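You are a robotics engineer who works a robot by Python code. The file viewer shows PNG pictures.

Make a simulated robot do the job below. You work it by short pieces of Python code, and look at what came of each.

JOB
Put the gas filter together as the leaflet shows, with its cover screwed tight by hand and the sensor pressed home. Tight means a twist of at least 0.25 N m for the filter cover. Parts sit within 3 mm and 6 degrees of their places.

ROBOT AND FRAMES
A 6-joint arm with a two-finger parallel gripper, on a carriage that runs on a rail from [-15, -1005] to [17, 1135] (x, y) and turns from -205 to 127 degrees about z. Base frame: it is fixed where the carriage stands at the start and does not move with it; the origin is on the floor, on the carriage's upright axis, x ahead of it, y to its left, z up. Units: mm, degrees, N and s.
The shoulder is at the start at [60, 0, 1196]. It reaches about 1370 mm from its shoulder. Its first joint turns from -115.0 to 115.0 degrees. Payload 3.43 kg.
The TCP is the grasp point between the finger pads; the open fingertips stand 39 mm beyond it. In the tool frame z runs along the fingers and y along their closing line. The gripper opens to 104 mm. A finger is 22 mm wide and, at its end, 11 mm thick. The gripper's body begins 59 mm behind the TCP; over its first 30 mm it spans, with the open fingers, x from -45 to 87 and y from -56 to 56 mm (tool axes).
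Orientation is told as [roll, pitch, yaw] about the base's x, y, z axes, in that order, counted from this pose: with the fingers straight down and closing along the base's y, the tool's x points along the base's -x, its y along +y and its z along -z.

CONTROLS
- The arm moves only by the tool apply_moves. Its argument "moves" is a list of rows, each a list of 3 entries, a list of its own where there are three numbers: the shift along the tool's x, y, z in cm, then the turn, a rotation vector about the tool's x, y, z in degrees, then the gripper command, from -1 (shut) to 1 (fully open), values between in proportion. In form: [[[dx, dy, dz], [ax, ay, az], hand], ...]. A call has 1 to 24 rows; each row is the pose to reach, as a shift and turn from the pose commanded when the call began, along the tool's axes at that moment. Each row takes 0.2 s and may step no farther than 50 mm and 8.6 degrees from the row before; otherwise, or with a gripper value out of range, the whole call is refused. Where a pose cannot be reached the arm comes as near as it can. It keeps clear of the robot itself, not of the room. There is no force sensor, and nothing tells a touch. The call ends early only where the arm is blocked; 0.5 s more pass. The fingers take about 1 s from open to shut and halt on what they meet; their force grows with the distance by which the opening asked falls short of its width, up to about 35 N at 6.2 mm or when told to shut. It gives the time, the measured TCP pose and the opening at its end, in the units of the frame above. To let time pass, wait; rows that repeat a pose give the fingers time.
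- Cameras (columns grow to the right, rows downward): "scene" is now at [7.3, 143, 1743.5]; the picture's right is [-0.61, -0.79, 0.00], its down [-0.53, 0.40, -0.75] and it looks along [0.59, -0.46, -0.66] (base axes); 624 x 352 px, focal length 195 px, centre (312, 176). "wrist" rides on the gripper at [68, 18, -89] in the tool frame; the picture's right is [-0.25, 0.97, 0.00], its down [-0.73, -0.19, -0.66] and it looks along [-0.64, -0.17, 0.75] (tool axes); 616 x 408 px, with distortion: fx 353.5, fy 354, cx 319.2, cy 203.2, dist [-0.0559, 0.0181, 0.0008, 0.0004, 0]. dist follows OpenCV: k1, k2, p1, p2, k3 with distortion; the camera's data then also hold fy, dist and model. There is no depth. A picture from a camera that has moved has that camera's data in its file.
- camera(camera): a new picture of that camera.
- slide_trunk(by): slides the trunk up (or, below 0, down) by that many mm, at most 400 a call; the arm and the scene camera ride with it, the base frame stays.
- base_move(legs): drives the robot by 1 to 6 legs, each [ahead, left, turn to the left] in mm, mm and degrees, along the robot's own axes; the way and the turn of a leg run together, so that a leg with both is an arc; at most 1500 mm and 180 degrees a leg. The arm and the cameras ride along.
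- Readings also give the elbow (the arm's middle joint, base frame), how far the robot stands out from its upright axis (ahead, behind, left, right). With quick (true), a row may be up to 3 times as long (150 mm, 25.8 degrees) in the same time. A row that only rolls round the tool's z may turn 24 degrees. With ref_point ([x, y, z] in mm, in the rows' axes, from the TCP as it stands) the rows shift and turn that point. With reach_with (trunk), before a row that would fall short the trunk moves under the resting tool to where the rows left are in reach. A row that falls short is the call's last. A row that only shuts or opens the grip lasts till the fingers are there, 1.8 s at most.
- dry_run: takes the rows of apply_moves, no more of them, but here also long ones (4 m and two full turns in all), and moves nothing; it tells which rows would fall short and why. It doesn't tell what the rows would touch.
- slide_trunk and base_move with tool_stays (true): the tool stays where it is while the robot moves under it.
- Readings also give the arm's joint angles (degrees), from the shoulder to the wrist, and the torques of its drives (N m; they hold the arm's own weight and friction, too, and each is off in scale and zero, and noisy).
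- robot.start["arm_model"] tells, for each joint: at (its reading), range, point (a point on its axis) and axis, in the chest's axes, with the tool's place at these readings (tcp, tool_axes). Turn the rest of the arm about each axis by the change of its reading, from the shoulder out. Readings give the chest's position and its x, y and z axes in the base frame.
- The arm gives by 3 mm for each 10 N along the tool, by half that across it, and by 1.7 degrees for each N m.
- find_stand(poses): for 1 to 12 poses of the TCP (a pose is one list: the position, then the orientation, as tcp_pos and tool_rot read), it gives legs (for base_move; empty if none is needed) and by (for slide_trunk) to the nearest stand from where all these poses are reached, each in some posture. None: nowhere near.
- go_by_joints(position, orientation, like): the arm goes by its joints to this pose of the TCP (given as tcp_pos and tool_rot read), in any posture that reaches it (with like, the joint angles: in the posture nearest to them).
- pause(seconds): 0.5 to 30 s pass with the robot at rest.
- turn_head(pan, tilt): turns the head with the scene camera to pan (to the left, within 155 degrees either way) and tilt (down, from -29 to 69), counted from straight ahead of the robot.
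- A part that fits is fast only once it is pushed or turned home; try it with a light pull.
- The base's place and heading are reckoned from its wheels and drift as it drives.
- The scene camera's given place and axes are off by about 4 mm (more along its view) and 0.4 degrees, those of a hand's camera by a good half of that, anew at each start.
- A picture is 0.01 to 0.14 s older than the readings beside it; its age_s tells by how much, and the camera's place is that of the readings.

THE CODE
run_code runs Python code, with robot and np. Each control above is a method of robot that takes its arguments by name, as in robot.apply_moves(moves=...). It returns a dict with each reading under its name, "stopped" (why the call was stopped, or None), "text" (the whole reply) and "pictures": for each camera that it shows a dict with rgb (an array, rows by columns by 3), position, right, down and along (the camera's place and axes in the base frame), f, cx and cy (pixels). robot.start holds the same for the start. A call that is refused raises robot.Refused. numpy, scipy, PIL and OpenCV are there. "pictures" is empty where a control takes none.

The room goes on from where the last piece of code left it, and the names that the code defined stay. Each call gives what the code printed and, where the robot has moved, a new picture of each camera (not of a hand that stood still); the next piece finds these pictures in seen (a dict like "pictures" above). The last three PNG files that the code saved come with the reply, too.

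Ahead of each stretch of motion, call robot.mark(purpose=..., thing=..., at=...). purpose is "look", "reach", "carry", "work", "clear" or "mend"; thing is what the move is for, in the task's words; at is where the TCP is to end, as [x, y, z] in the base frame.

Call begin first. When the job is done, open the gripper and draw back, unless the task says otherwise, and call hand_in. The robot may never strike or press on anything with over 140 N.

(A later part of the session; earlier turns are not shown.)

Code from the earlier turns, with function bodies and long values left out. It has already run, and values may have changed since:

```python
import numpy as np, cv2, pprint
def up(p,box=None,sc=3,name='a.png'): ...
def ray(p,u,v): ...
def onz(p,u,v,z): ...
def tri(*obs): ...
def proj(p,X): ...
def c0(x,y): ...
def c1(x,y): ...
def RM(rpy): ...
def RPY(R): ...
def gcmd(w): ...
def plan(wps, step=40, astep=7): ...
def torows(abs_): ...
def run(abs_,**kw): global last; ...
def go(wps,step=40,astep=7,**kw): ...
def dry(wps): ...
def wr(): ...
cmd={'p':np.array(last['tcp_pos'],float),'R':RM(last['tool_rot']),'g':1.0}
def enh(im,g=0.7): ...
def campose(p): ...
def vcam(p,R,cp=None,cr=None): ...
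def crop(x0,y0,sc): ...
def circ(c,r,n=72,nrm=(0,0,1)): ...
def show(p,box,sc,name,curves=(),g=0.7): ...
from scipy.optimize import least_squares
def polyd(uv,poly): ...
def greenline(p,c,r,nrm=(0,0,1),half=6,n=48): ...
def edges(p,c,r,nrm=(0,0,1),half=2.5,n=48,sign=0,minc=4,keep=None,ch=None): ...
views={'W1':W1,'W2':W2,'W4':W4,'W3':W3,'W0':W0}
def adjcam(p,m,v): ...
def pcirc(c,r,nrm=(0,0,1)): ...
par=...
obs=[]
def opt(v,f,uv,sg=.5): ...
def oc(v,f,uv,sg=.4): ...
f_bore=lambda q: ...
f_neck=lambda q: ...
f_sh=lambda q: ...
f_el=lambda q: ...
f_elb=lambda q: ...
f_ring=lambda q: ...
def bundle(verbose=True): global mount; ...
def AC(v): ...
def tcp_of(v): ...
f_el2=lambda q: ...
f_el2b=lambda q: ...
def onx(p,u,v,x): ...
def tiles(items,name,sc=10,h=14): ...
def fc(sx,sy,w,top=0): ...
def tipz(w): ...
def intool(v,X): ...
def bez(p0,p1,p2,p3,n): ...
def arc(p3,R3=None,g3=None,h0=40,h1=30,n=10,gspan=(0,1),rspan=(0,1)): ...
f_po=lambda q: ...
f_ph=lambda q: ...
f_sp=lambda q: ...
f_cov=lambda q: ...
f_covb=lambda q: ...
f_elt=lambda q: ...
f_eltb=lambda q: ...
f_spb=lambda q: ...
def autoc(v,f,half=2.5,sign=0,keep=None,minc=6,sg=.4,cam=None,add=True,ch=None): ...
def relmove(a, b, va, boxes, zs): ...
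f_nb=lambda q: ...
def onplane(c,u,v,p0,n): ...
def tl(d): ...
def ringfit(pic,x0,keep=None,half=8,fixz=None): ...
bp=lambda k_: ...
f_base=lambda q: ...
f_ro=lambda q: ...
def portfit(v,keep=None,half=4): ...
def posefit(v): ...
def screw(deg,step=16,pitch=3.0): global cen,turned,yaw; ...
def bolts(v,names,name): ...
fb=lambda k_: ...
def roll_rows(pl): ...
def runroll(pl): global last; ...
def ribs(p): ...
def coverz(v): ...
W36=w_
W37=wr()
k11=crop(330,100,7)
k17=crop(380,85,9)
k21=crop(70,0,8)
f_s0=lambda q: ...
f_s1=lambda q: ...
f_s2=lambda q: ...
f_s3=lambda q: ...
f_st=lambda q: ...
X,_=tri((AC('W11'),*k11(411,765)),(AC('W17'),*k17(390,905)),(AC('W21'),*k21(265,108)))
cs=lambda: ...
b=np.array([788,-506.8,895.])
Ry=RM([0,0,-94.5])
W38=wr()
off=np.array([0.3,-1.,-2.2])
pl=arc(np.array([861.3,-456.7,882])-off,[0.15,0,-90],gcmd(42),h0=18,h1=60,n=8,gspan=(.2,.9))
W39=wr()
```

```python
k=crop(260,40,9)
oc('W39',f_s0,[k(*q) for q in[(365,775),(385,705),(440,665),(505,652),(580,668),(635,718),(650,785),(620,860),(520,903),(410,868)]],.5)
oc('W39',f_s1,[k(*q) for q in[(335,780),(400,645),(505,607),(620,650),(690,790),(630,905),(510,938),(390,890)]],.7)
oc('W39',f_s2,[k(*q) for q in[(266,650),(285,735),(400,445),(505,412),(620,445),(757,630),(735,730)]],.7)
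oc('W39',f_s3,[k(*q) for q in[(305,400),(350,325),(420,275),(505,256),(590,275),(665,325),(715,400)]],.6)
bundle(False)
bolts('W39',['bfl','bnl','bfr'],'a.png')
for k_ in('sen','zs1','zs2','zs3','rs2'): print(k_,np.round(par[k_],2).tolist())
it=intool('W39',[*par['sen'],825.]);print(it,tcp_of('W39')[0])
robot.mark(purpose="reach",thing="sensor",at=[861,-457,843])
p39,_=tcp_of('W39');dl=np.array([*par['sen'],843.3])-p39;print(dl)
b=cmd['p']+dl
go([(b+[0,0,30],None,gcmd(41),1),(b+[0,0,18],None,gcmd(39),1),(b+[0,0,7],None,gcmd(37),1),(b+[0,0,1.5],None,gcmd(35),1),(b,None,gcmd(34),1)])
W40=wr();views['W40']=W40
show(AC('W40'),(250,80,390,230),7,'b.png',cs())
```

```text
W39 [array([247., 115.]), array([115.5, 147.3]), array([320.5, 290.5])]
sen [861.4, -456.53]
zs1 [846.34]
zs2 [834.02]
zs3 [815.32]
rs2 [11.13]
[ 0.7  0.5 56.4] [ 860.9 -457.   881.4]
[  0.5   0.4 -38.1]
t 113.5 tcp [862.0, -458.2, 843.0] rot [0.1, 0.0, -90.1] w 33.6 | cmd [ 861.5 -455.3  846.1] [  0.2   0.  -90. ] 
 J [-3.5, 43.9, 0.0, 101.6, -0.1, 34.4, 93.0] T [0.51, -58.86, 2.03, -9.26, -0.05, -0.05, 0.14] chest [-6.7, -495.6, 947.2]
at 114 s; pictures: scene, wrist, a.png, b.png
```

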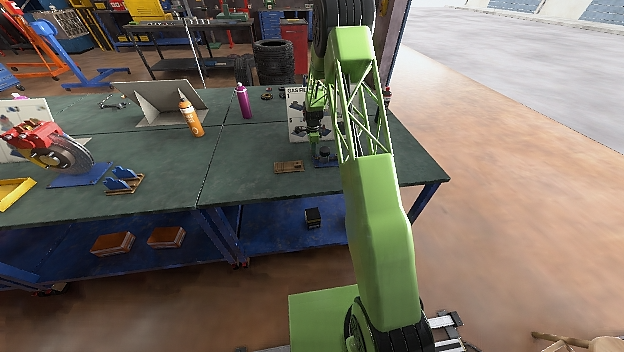

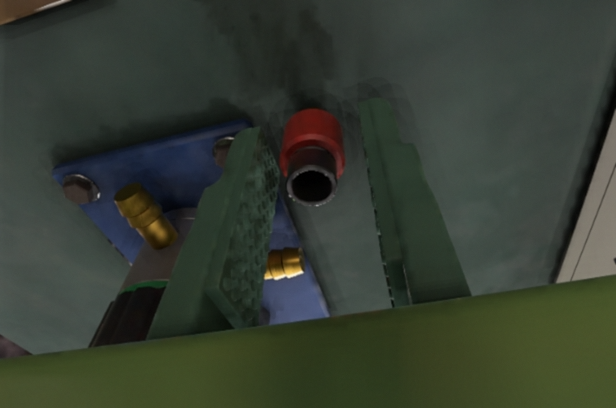

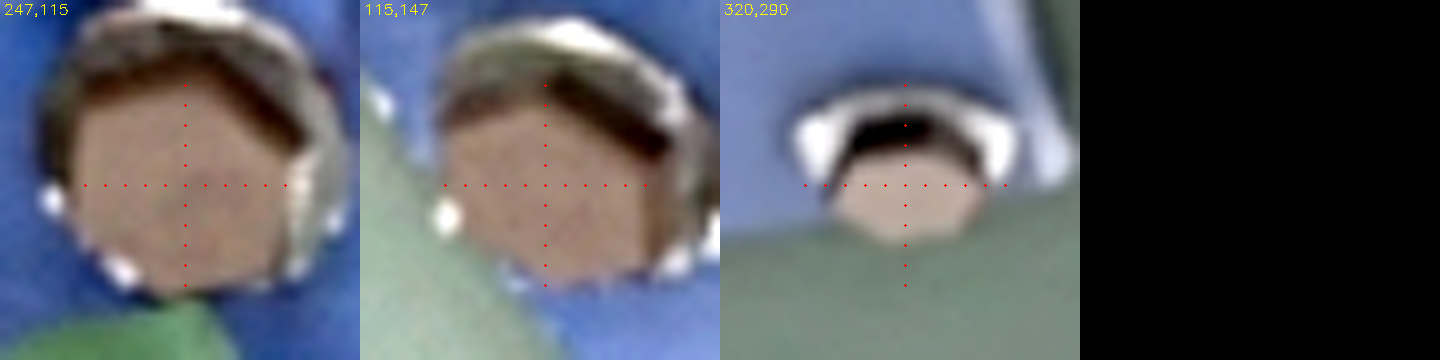

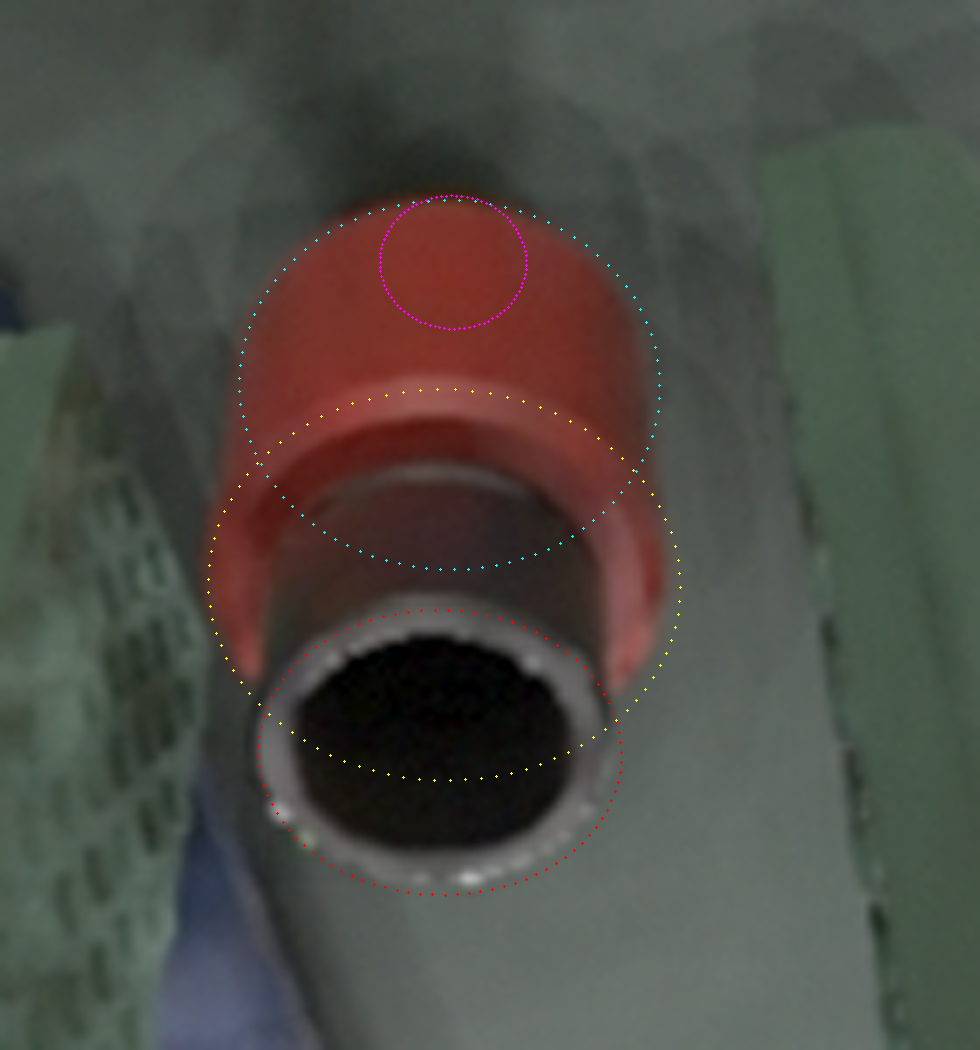

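```python
k=crop(250,80,7)
oc('W40',f_s0,[k(*q) for q in[(293,735),(315,675),(370,645),(435,633),(510,652),(555,690),(573,745),(545,815),(435,853),(335,822)]],.5)
oc('W40',f_s1,[k(*q) for q in[(256,735),(320,628),(435,592),(550,632),(617,745),(565,845),(440,888),(310,845)]],.7)
oc('W40',f_s2,[k(*q) for q in[(208,570),(235,660),(330,405),(435,375),(540,405),(668,570),(640,668)]],.7)
oc('W40',f_s3,[k(*q) for q in[(240,340),(285,255),(350,210),(435,193),(520,210),(595,260),(640,335)]],.6)
opt('W39',fb('bfl'),(246.9,115.3),.3);opt('W39',fb('bnl'),(115.1,147.7),.3);opt('W39',fb('bfr'),(320.3,291.1),.4)
bundle(False)
it=intool('W40',[*par['sen'],825.]);print(it,tcp_of('W40')[0])
robot.mark(purpose="reach",thing="sensor",at=[861,-457,843])
go([(tl([it[0]*.8,it[1]*.8,0]),None,gcmd(29),1),(None,None,gcmd(25),1),(None,None,gcmd(21),1),(None,None,gcmd(12),1),(None,None,None,1)])
W41=wr();views['W41']=W41
def sens_curves(x,tilt=(0,0)):
    a=np.array([tilt[0],tilt[1],1.]);z0=par['zs1'][0]
    return [circ(np.array(x)+a*(z0-par[z][0]),par[r][0],90,a) for z,r in(('zs1','rs0'),('zs2','rs2'),('zs3','rs2'),('zt','rst'))]
c=dict(AC('T'));c['rgb']=W41['rgb']
show(c,(250,80,390,230),7,'b.png',sens_curves([0,0,it[2]-(par['zs1'][0]-825)]))
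```

```text
[ 1.1 -0.5 18.3] [ 861.9 -457.5  843.3]
t 115.1 tcp [862.5, -456.7, 842.7] rot [0.2, 0.0, -90.1] w 21.5 | cmd [ 861.1 -454.4  846.1] [  0.2   0.  -90. ] 
 J [-3.6, 43.9, 0.0, 101.7, -0.1, 34.3, 93.1] T [0.27, -59.06, 1.82, -9.0, 0.02, 0.05, 0.09] chest [-6.7, -495.6, 947.2]
at 115 s; pictures: scene, wrist, b.png
```

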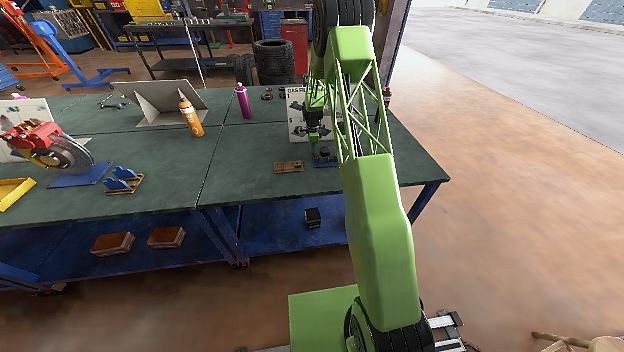

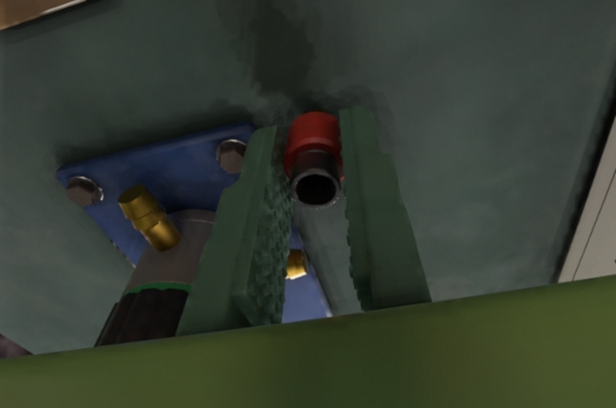

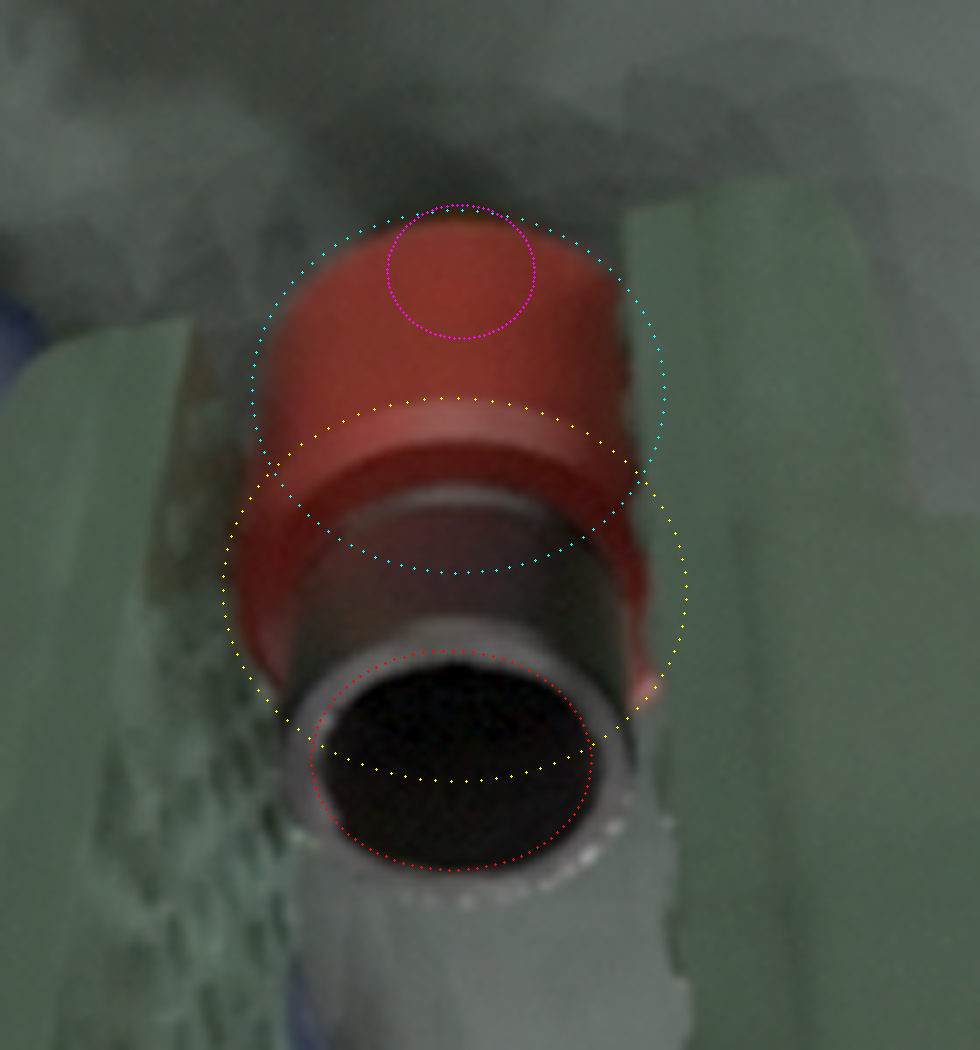

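```python
off=np.array([0.,-1.3,-2.6])
tg=np.array([786.9,-574.0+.4,887.5])-off
robot.mark(purpose="carry",thing="sensor",at=[787,-574,887])
p0=cmd['p'].copy()
pts=[p0+[0,0,6],p0+[0,-1,22],p0+[0,-7,43],[859,-476,907],[853,-500,920],[841,-528,926],[824,-552,925],[806,-566,919],[793,-571.5,910],[tg[0]+.8,tg[1],901],[tg[0],tg[1],894],tg]
run([(np.array(p,float),RM([0.1,0,-90]),cmd['g']) for p in pts])
W42=wr();views['W42']=W42
show(AC('W42'),(250,50,390,230),7,'a.png',[f_po(par),f_ph(par)])
```

```text
t 117.9 tcp [787.4, -574.1, 888.0] rot [0.2, 0.0, -90.1] w 21.5 | cmd [ 786.9 -572.3  890.1] [  0.1   0.  -90. ] 
 J [5.2, 37.3, 0.0, 110.6, -0.1, 32.0, 84.3] T [0.56, -53.77, 1.89, -8.53, 0.03, 0.0, 0.16] chest [-6.6, -495.6, 947.2]
at 118 s; pictures: scene, wrist, a.png
```

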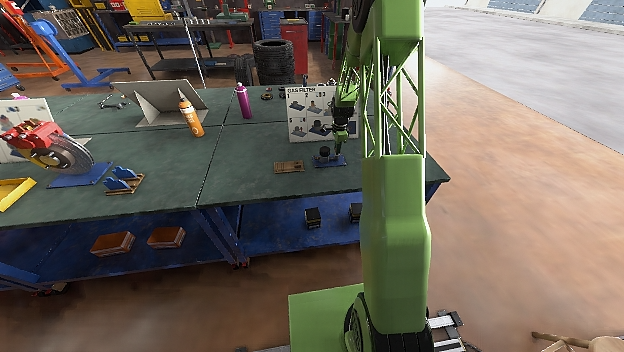

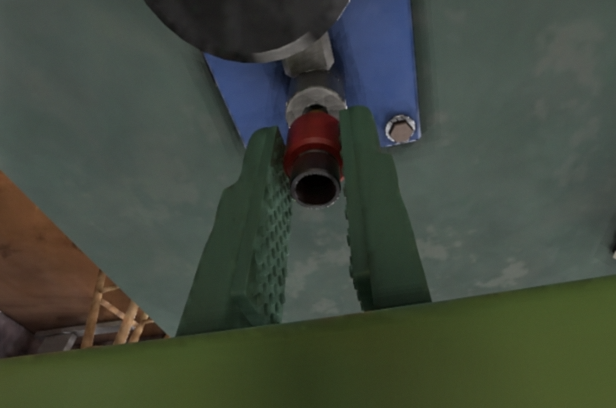

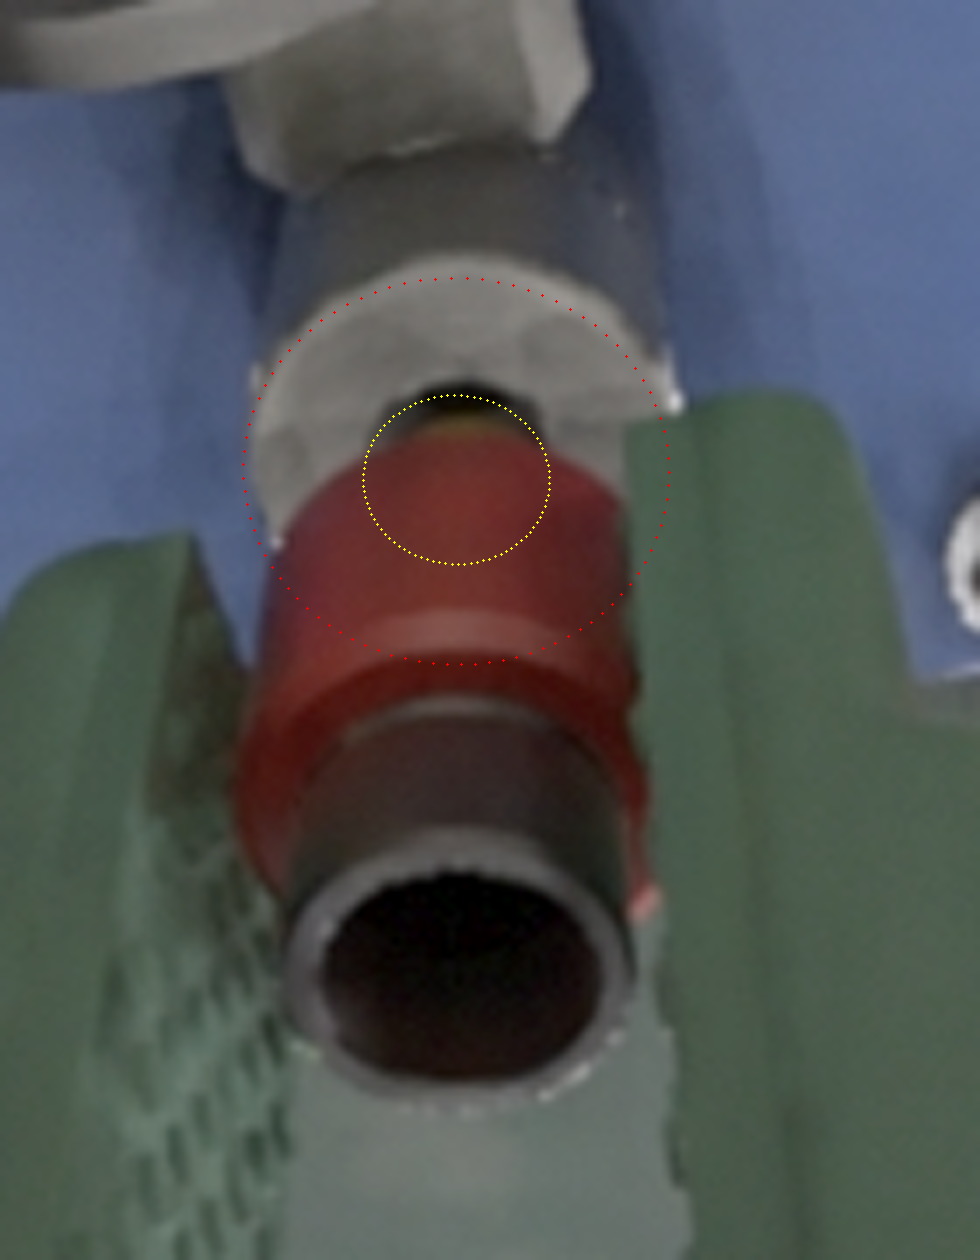

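```python
k=crop(250,50,7)
oc('W42',f_po,[k(*q) for q in[(272,540),(250,440),(262,370),(320,303),(390,270),(460,254),(530,266),(600,297),(660,365),(682,410)]],.5)
oc('W42',f_ph,[k(*q) for q in[(378,425),(410,393),(460,378),(510,390),(542,420)]],.5)
posefit('W42');bolts('W42',['bfr'],'a.png')
# sensor in the hand: shift of its rings between the standing view W40 and now
c=AC('T');it=intool('W40',[*par['sen'],par['zs1'][0]]);print(it)
e0=np.array([k(*q) for q in[(322,970),(345,910),(400,880),(460,870),(535,888),(582,925),(602,980),(570,1050),(460,1085),(362,1052)]])
e1=np.array([k(*q) for q in[(283,970),(347,863),(460,826),(577,867),(638,985),(592,1075),(465,1115),(335,1075)]])
e3=np.array([k(*q) for q in[(270,570),(312,492),(378,447),(460,431),(545,447),(615,495)]])
k0=crop(250,80,7)
ref=lambda x:[pcirc(np.array([x[0],x[1],x[2]]),par['rs0'][0]),pcirc(np.array([x[0],x[1],x[2]]),par['rs1'][0]),pcirc([x[3],x[4],x[2]+par['zs1'][0]-par['zs3'][0]],par['rs2'][0])]
def sfit(es):
    o=least_squares(lambda x:np.concatenate([polyd(e,proj(c,X)) for e,X in zip(es,ref(x))]+[[(x[2]-it[2])/.5]]),[.1,.1,it[2],.1,.1]);return o.x
xa=sfit([o[3] for o in obs if o[0]=='W40' and o[2] in(f_s0,f_s1,f_s3)]);xb=sfit([e0,e1,e3]);print(np.round(xa,2).tolist(),np.round(xb,2).tolist())
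c2=dict(c);c2['rgb']=W42['rgb']
show(AC('W42'),(280,75,355,135),14,'b.png',[f_po(par),f_ph(par),proj(c,pcirc([xb[3],xb[4],it[2]+45.8],4.8))],g=.5)
```

```text
W42 [array([401. , 131.8])]
[ 1.1 -0.5 -2.9]
[1.14, -0.46, -3.01, 1.11, -0.69] [-0.44, 0.34, -2.95, -0.75, 0.22]
at 118 s; pictures: a.png, b.png
```

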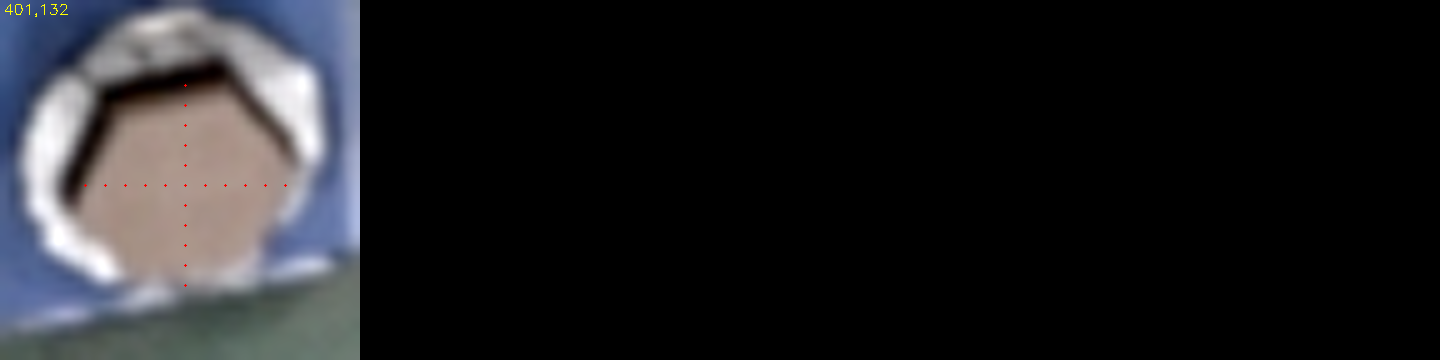

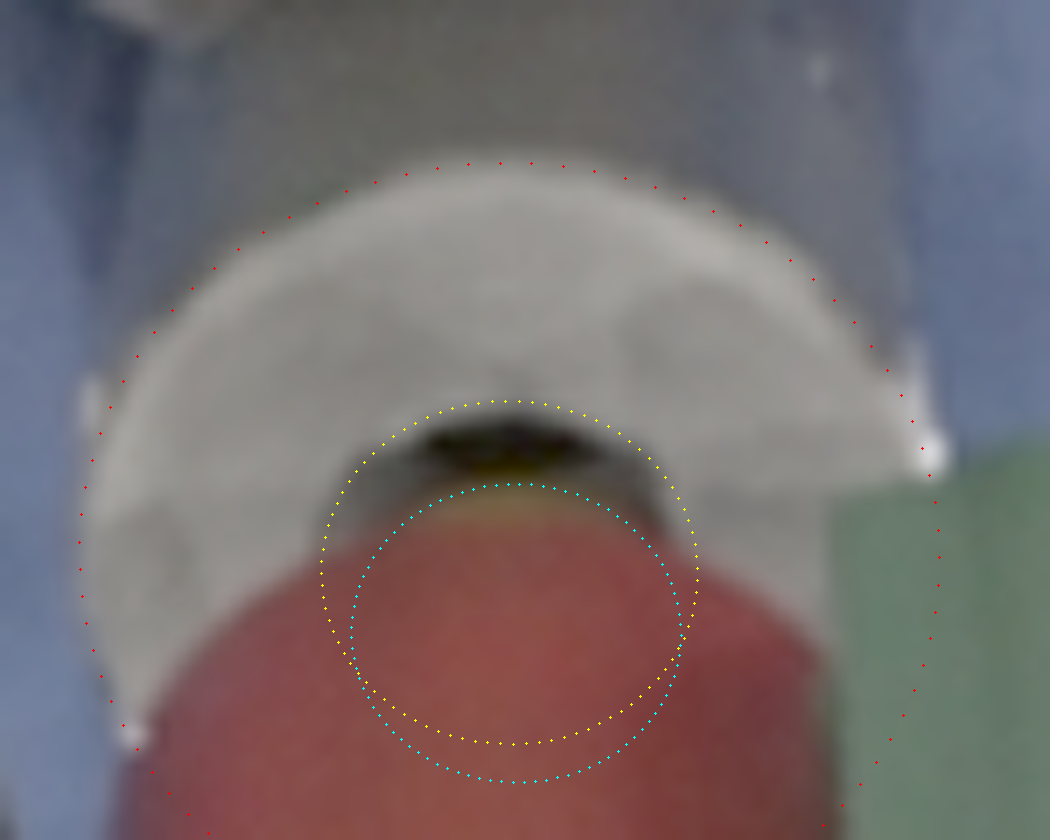

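```python
opt('W42',fb('bfr'),(401.1,131.6),.3);bundle(False)
p,R=tcp_of('W42');tipt=np.array([-.85,.2,it[2]+par['zs1'][0]-par['zt'][0]]);tip=p+R@tipt
print(p,RPY(R),'tip',np.round(tip,2).tolist(),'port',np.round(par['port'],2).tolist(),tipt)
```

```text
[ 787.1 -573.   887.2] [ -0.1  -0.2 -90.3] tip [787.19, -573.98, 844.36] port [786.98, -573.91, 840.4] [-0.8  0.2 42.8]
at 118 s; pictures: none, as the robot has not moved
```

```python
robot.mark(purpose="work",thing="sensor",at=[787,-573,869])
b=cmd['p']+[-.2,0,0]
go([(b+[0,0,-dz],None,None,1) for dz in(2,4,6,8.5,11,13.5,16,18,20)])
W43=wr();views['W43']=W43
def chk(a,b_,va):
    c=AC(va);u=proj(c,bp('bfr'))[0]
    print('in hand',end=' ');relmove(a,b_,va,[(316,188,14),(315,145,10),(316,165,10)],[890,880,885])
bolts('W43',['bfr'],'b.png');chk(W42,W43,'W42')
show(AC('W43'),(230,50,430,230),6,'a.png',[f_po(par),f_ph(par)])
```

```text
t 120.1 tcp [787.2, -574.7, 874.6] rot [0.0, 0.0, -90.1] w 21.5 | cmd [ 786.7 -572.3  870.1] [  0.1   0.  -90. ] 
 J [5.3, 38.3, 0.0, 110.9, -0.1, 30.9, 84.2] T [0.79, -45.1, 1.93, -6.7, 0.07, -1.0, 0.08] chest [-7.2, -495.5, 947.3]
W43 [array([406. , 146.4])]
in hand flows [[0.06, -0.18], [174.47, -10.62], [-0.42, -0.05]] shift [-17.41, 2.74, -0.69] res 117.47
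at 120 s; pictures: scene, wrist, b.png, a.png
```

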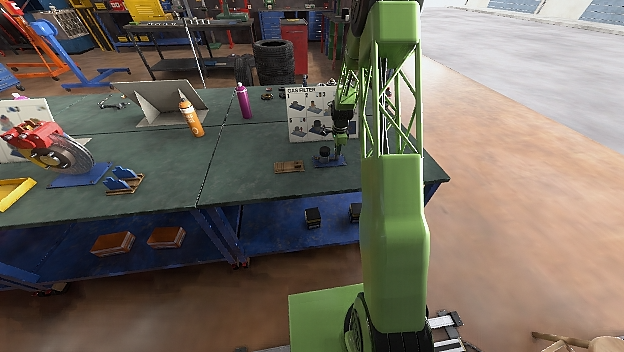

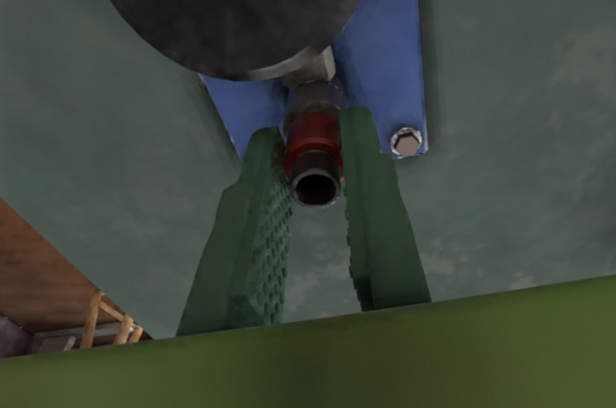

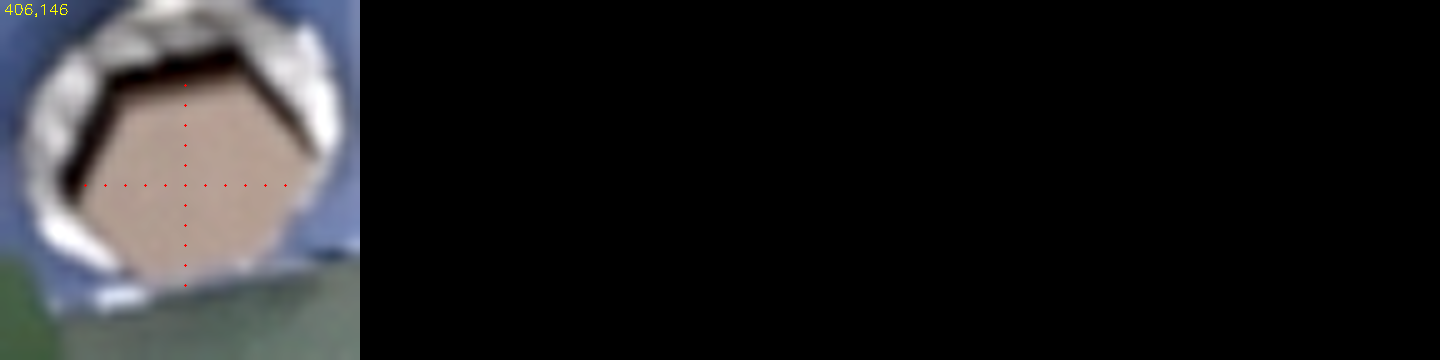

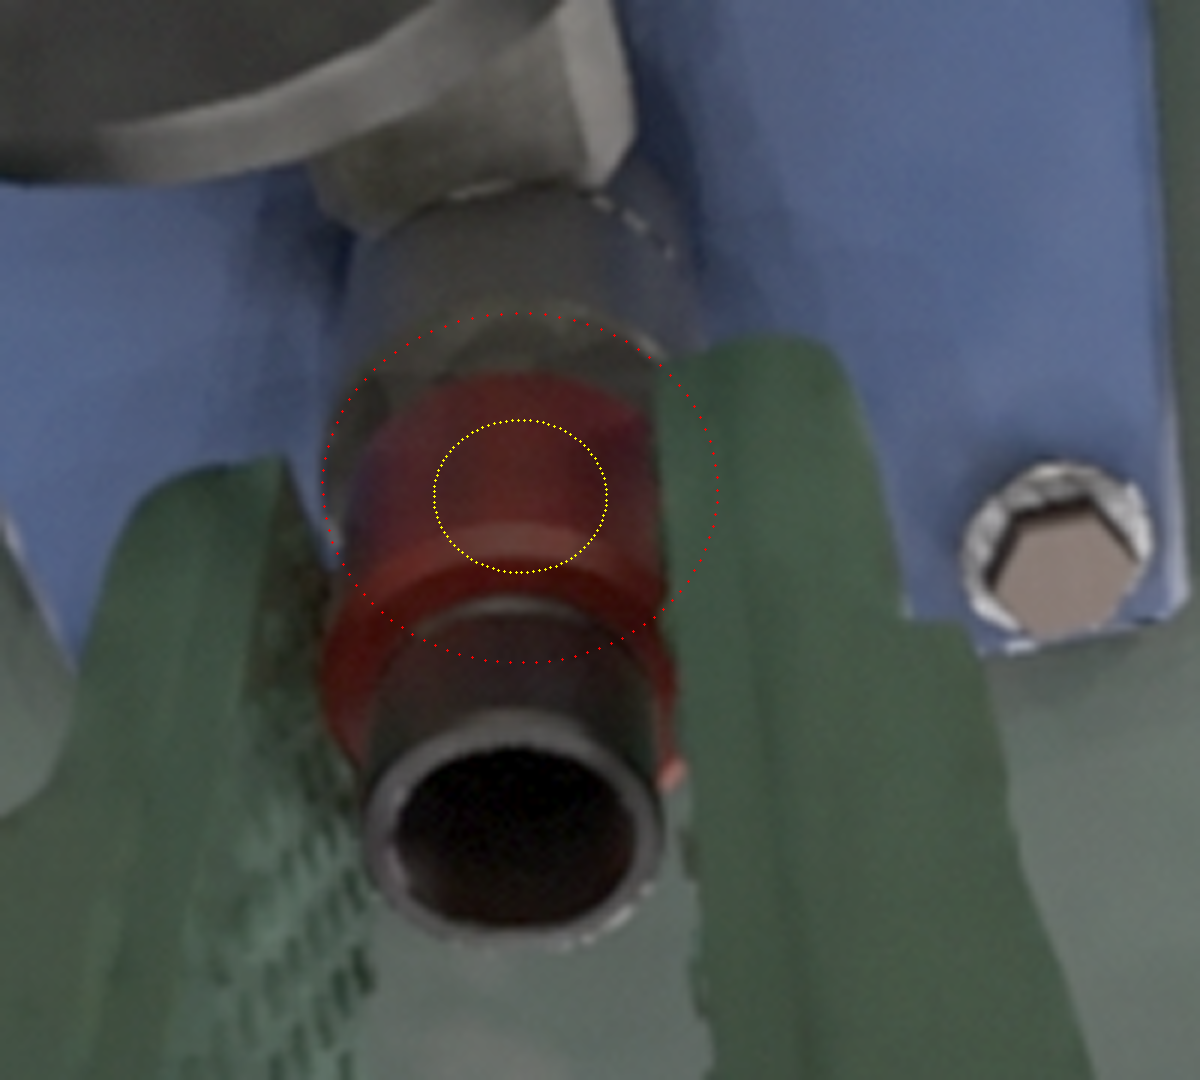

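```python
b=cmd['p'].copy()
go([(b+[0,0,-dz],None,gcmd(8),1) for dz in(2,4,6,7.5)])
W44=wr();views['W44']=W44
bolts('W44',['bfr'],'b.png');chk(W43,W44,'W43')
show(AC('W44'),(230,50,430,230),6,'a.png',[f_po(par),f_ph(par)])
```

```text
t 121.1 tcp [788.0, -573.7, 869.8] rot [0.3, -0.1, -90.1] w 21.5 | cmd [ 786.7 -572.3  862.6] [  0.1   0.  -90. ] 
 J [5.2, 38.6, 0.0, 111.1, -0.1, 30.1, 84.3] T [0.61, -37.72, 2.12, -3.3, -0.13, -0.39, 0.17] chest [-7.3, -496.5, 947.1]
W44 [array([409.2, 150.6])]
in hand flows [[0.03, 0.22], [0.46, 0.09], [0.45, 0.14]] shift [-0.11, -0.1, -0.25] res 0.28
at 121 s; pictures: scene, wrist, b.png, a.png
```

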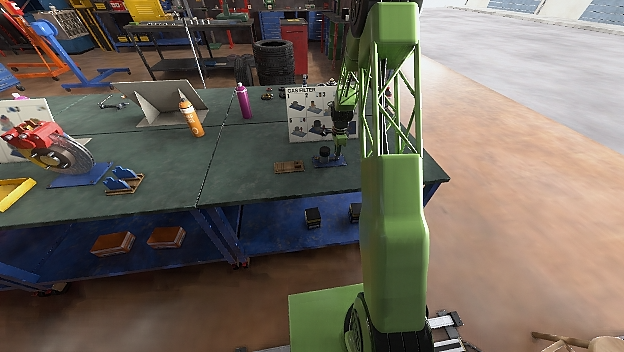

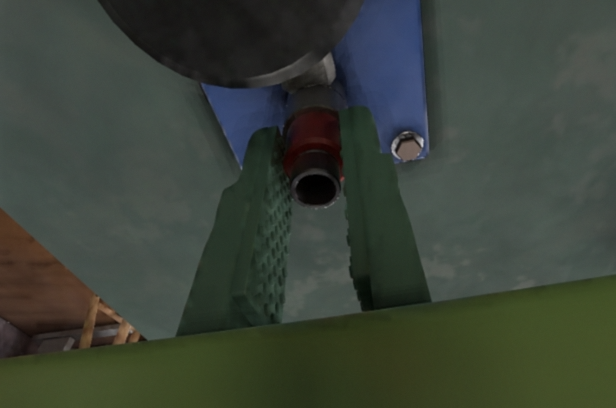

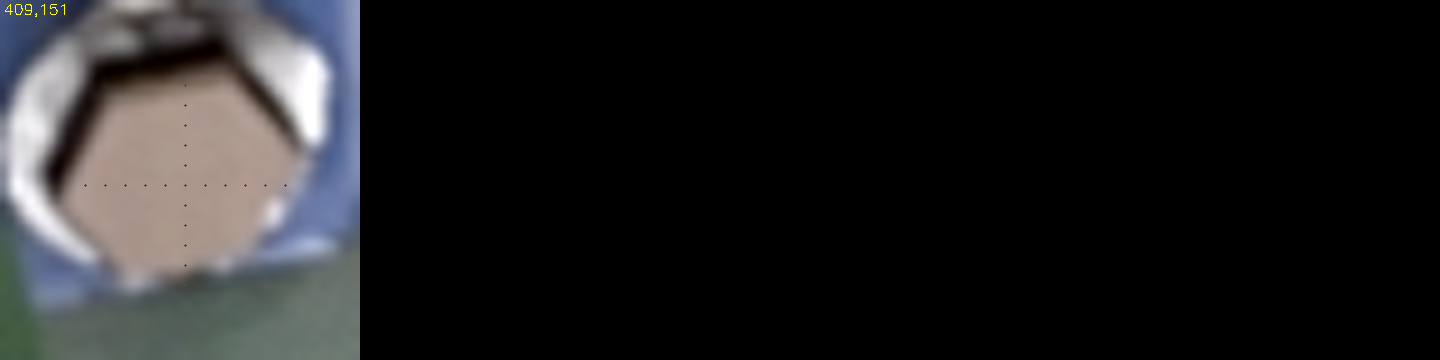

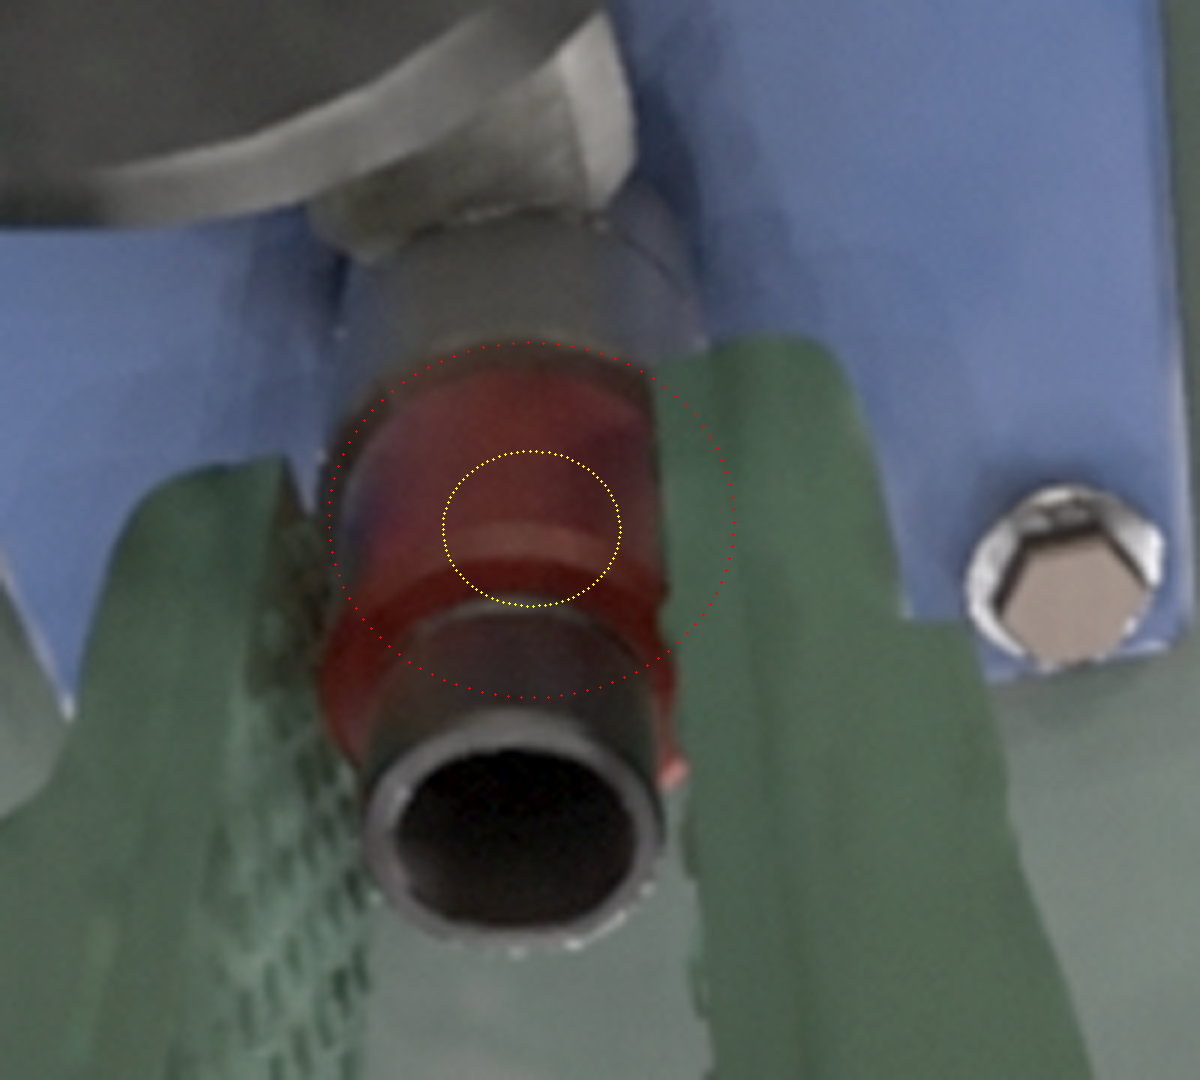

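```python
b=cmd['p'].copy()
go([(b+[0,0,-dz],None,None,1) for dz in(2,4)])
W45=wr();views['W45']=W45
chk(W44,W45,'W44')
d=relmove(W44,W45,'W44',[(408,146,16),(328,72,14),(270,80,12),(202,86,10),(425,152,8)],[812,825,882,850,809]);
show(AC('W45'),(230,50,430,230),6,'a.png')
```

```text
t 121.8 tcp [788.0, -573.7, 869.8] rot [0.3, -0.1, -90.1] w 21.5 | cmd [ 786.7 -572.3  858.6] [  0.1   0.  -90. ] 
 J [5.2, 38.6, 0.0, 111.1, -0.1, 30.1, 84.3] T [0.49, -30.59, 2.01, -0.56, -0.03, -0.44, 0.19] chest [-7.7, -496.5, 947.1]
in hand flows [[0.04, -0.1], [-0.12, -0.06], [-0.29, 0.0]] shift [0.04, 0.04, 0.09] res 0.17
flows [[-0.05, 0.04], [-0.14, -0.23], [0.06, 0.15], [0.17, 0.64], [-0.07, -0.08]] shift [0.03, 0.09, 0.12] res 0.49
at 122 s; pictures: scene, wrist, a.png
```

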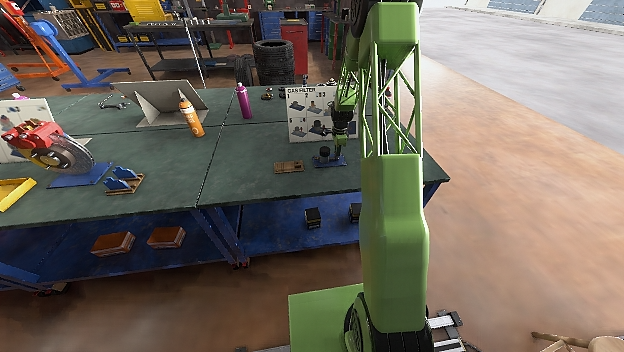

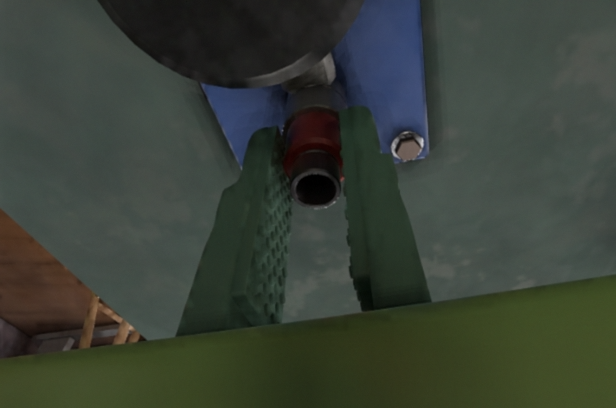

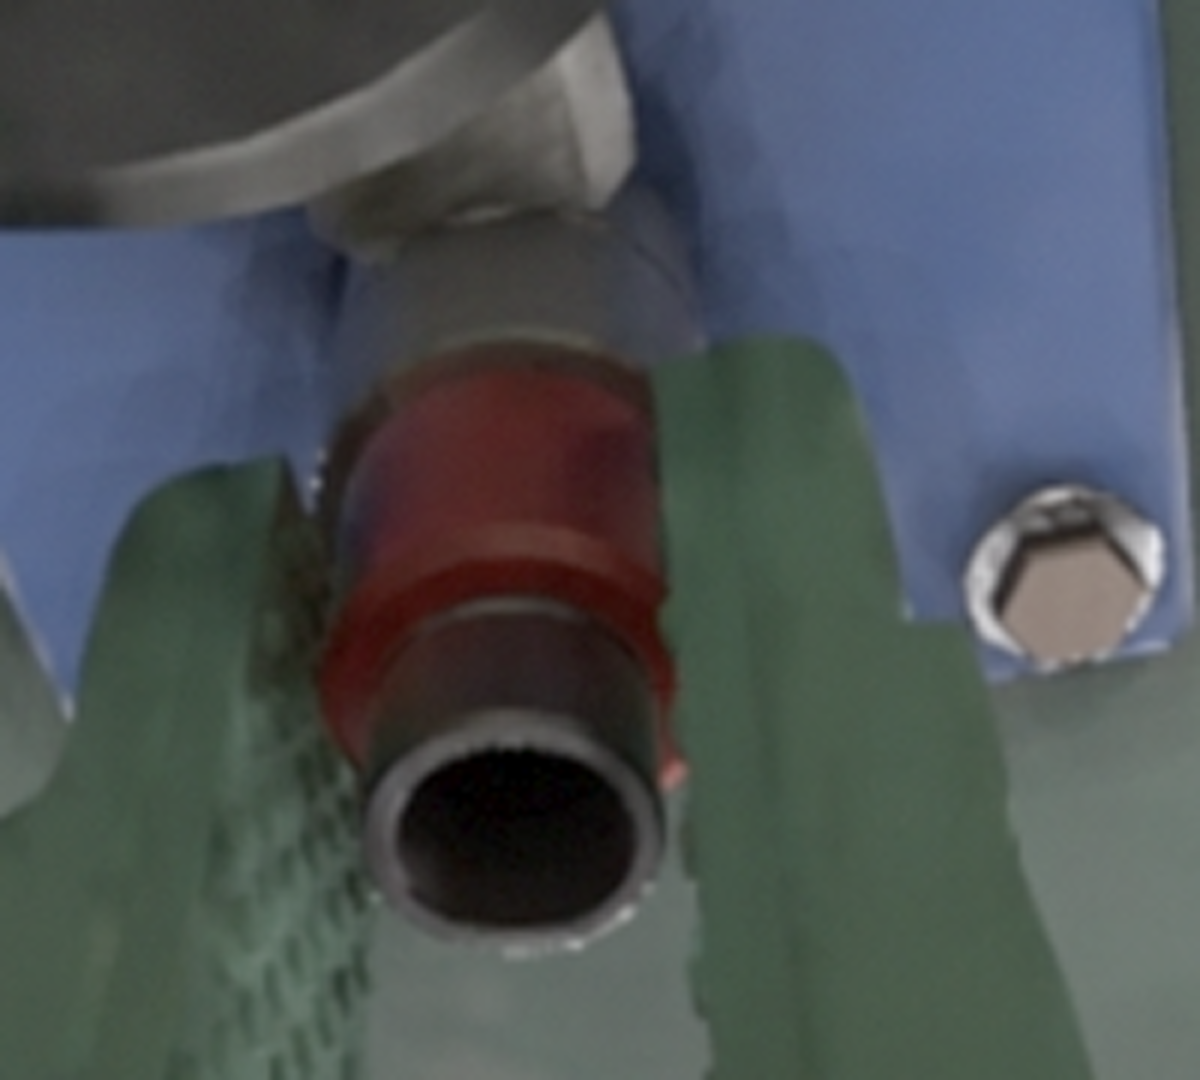

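```python
b=cmd['p'].copy()
go([([b[0],b[1],z],None,None,1) for z in(864,869.5,872.5,874.5)])
W46=wr();views['W46']=W46
chk(W45,W46,'W44')
d=relmove(W45,W46,'W44',[(408,146,16),(328,72,14),(270,80,12),(202,86,10),(425,152,8)],[812,825,882,850,809]);
```

```text
t 122.8 tcp [788.1, -573.7, 869.8] rot [0.1, -0.1, -90.1] w 21.5 | cmd [ 786.7 -572.3  874.5] [  0.1   0.  -90. ] 
 J [5.3, 38.5, 0.0, 111.2, -0.1, 30.3, 84.3] T [1.11, -60.55, 1.69, -10.38, 0.07, 0.13, 0.07] chest [-7.4, -497.3, 946.1]
in hand flows [[-0.03, -0.09], [0.09, -0.08], [-0.09, -0.11]] shift [0.0, 0.0, 0.04] res 0.1
flows [[0.15, 0.07], [0.06, -0.5], [-0.34, -0.19], [0.55, 0.44], [0.08, -0.25]] shift [-0.01, 0.01, 0.08] res 0.51
at 123 s; pictures: scene, wrist
```

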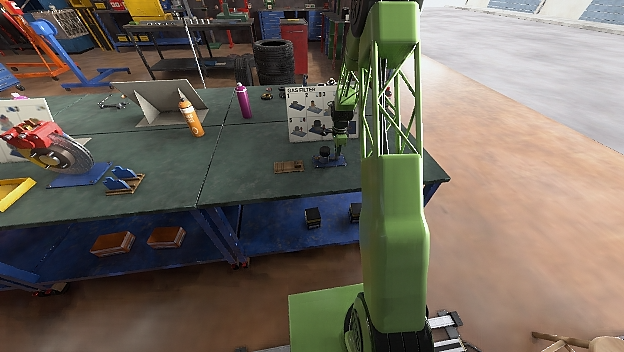

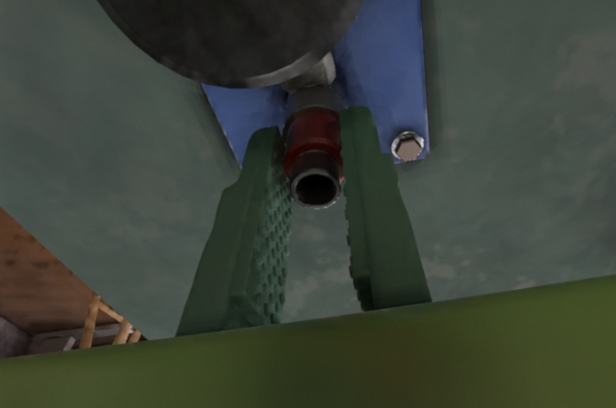

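```python
robot.mark(purpose="clear",thing="sensor",at=[690,-545,965])
b=np.array([787.2,-572.3,872.6]);R_=cmd['R']
pl=[(b,R_,gcmd(21)),(b,R_,gcmd(28)),(b+[0,0,2],R_,gcmd(36)),(b+[0,0,12],R_,gcmd(42)),(b+[0,0,30],R_,gcmd(46)),(b+[-1,0,50],R_,gcmd(52))]
p0=pl[-1][0];pts,t=bez(p0,p0+[0,0,45],[730,-552,972],[690,-545,965],11)
pts=[p0+(np.array(p)-p0) for p in pts]
for i,p in enumerate(pts): pl.append((p+[0,0,8*(1-i/10)],RM([0,0,-90+8.3*(i+1)]),gcmd(52+52*min(1,(i+1)/9))))
d=robot.dry_run(moves=torows(pl));print(d['text'])
if 'every row' in d['text']:
    run(pl);W47=wr();views['W47']=W47
    sc_=[pcirc([*par['port'][:2],par['port'][2]+32],7.9),pcirc(par['port'],11.1),f_sh(par),pcirc([*par['ax'],884.5],25)]
    show(AC('W47'),(220,120,480,320),5,'a.png',sc_);show(AC('W47'),(220,120,480,320),5,'b.png')
    S=robot.camera(camera='scene')['pictures']['scene'];show(S,(225,70,400,200),7,'c.png')
```

```text
every row is in reach
t 126.7 tcp [690.0, -546.1, 963.1] rot [-0.1, 0.0, 1.3] w 103.5 | cmd [ 690. -545.  965.] [0.  0.  1.3] 
 J [3.8, 26.9, 0.0, 120.8, 0.1, 32.1, -5.8] T [-0.08, -43.75, 1.69, -8.78, -0.12, 0.04, 0.09] chest [-7.6, -497.3, 946.5]
at 127 s; pictures: scene, wrist, a.png, b.png, c.png
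```

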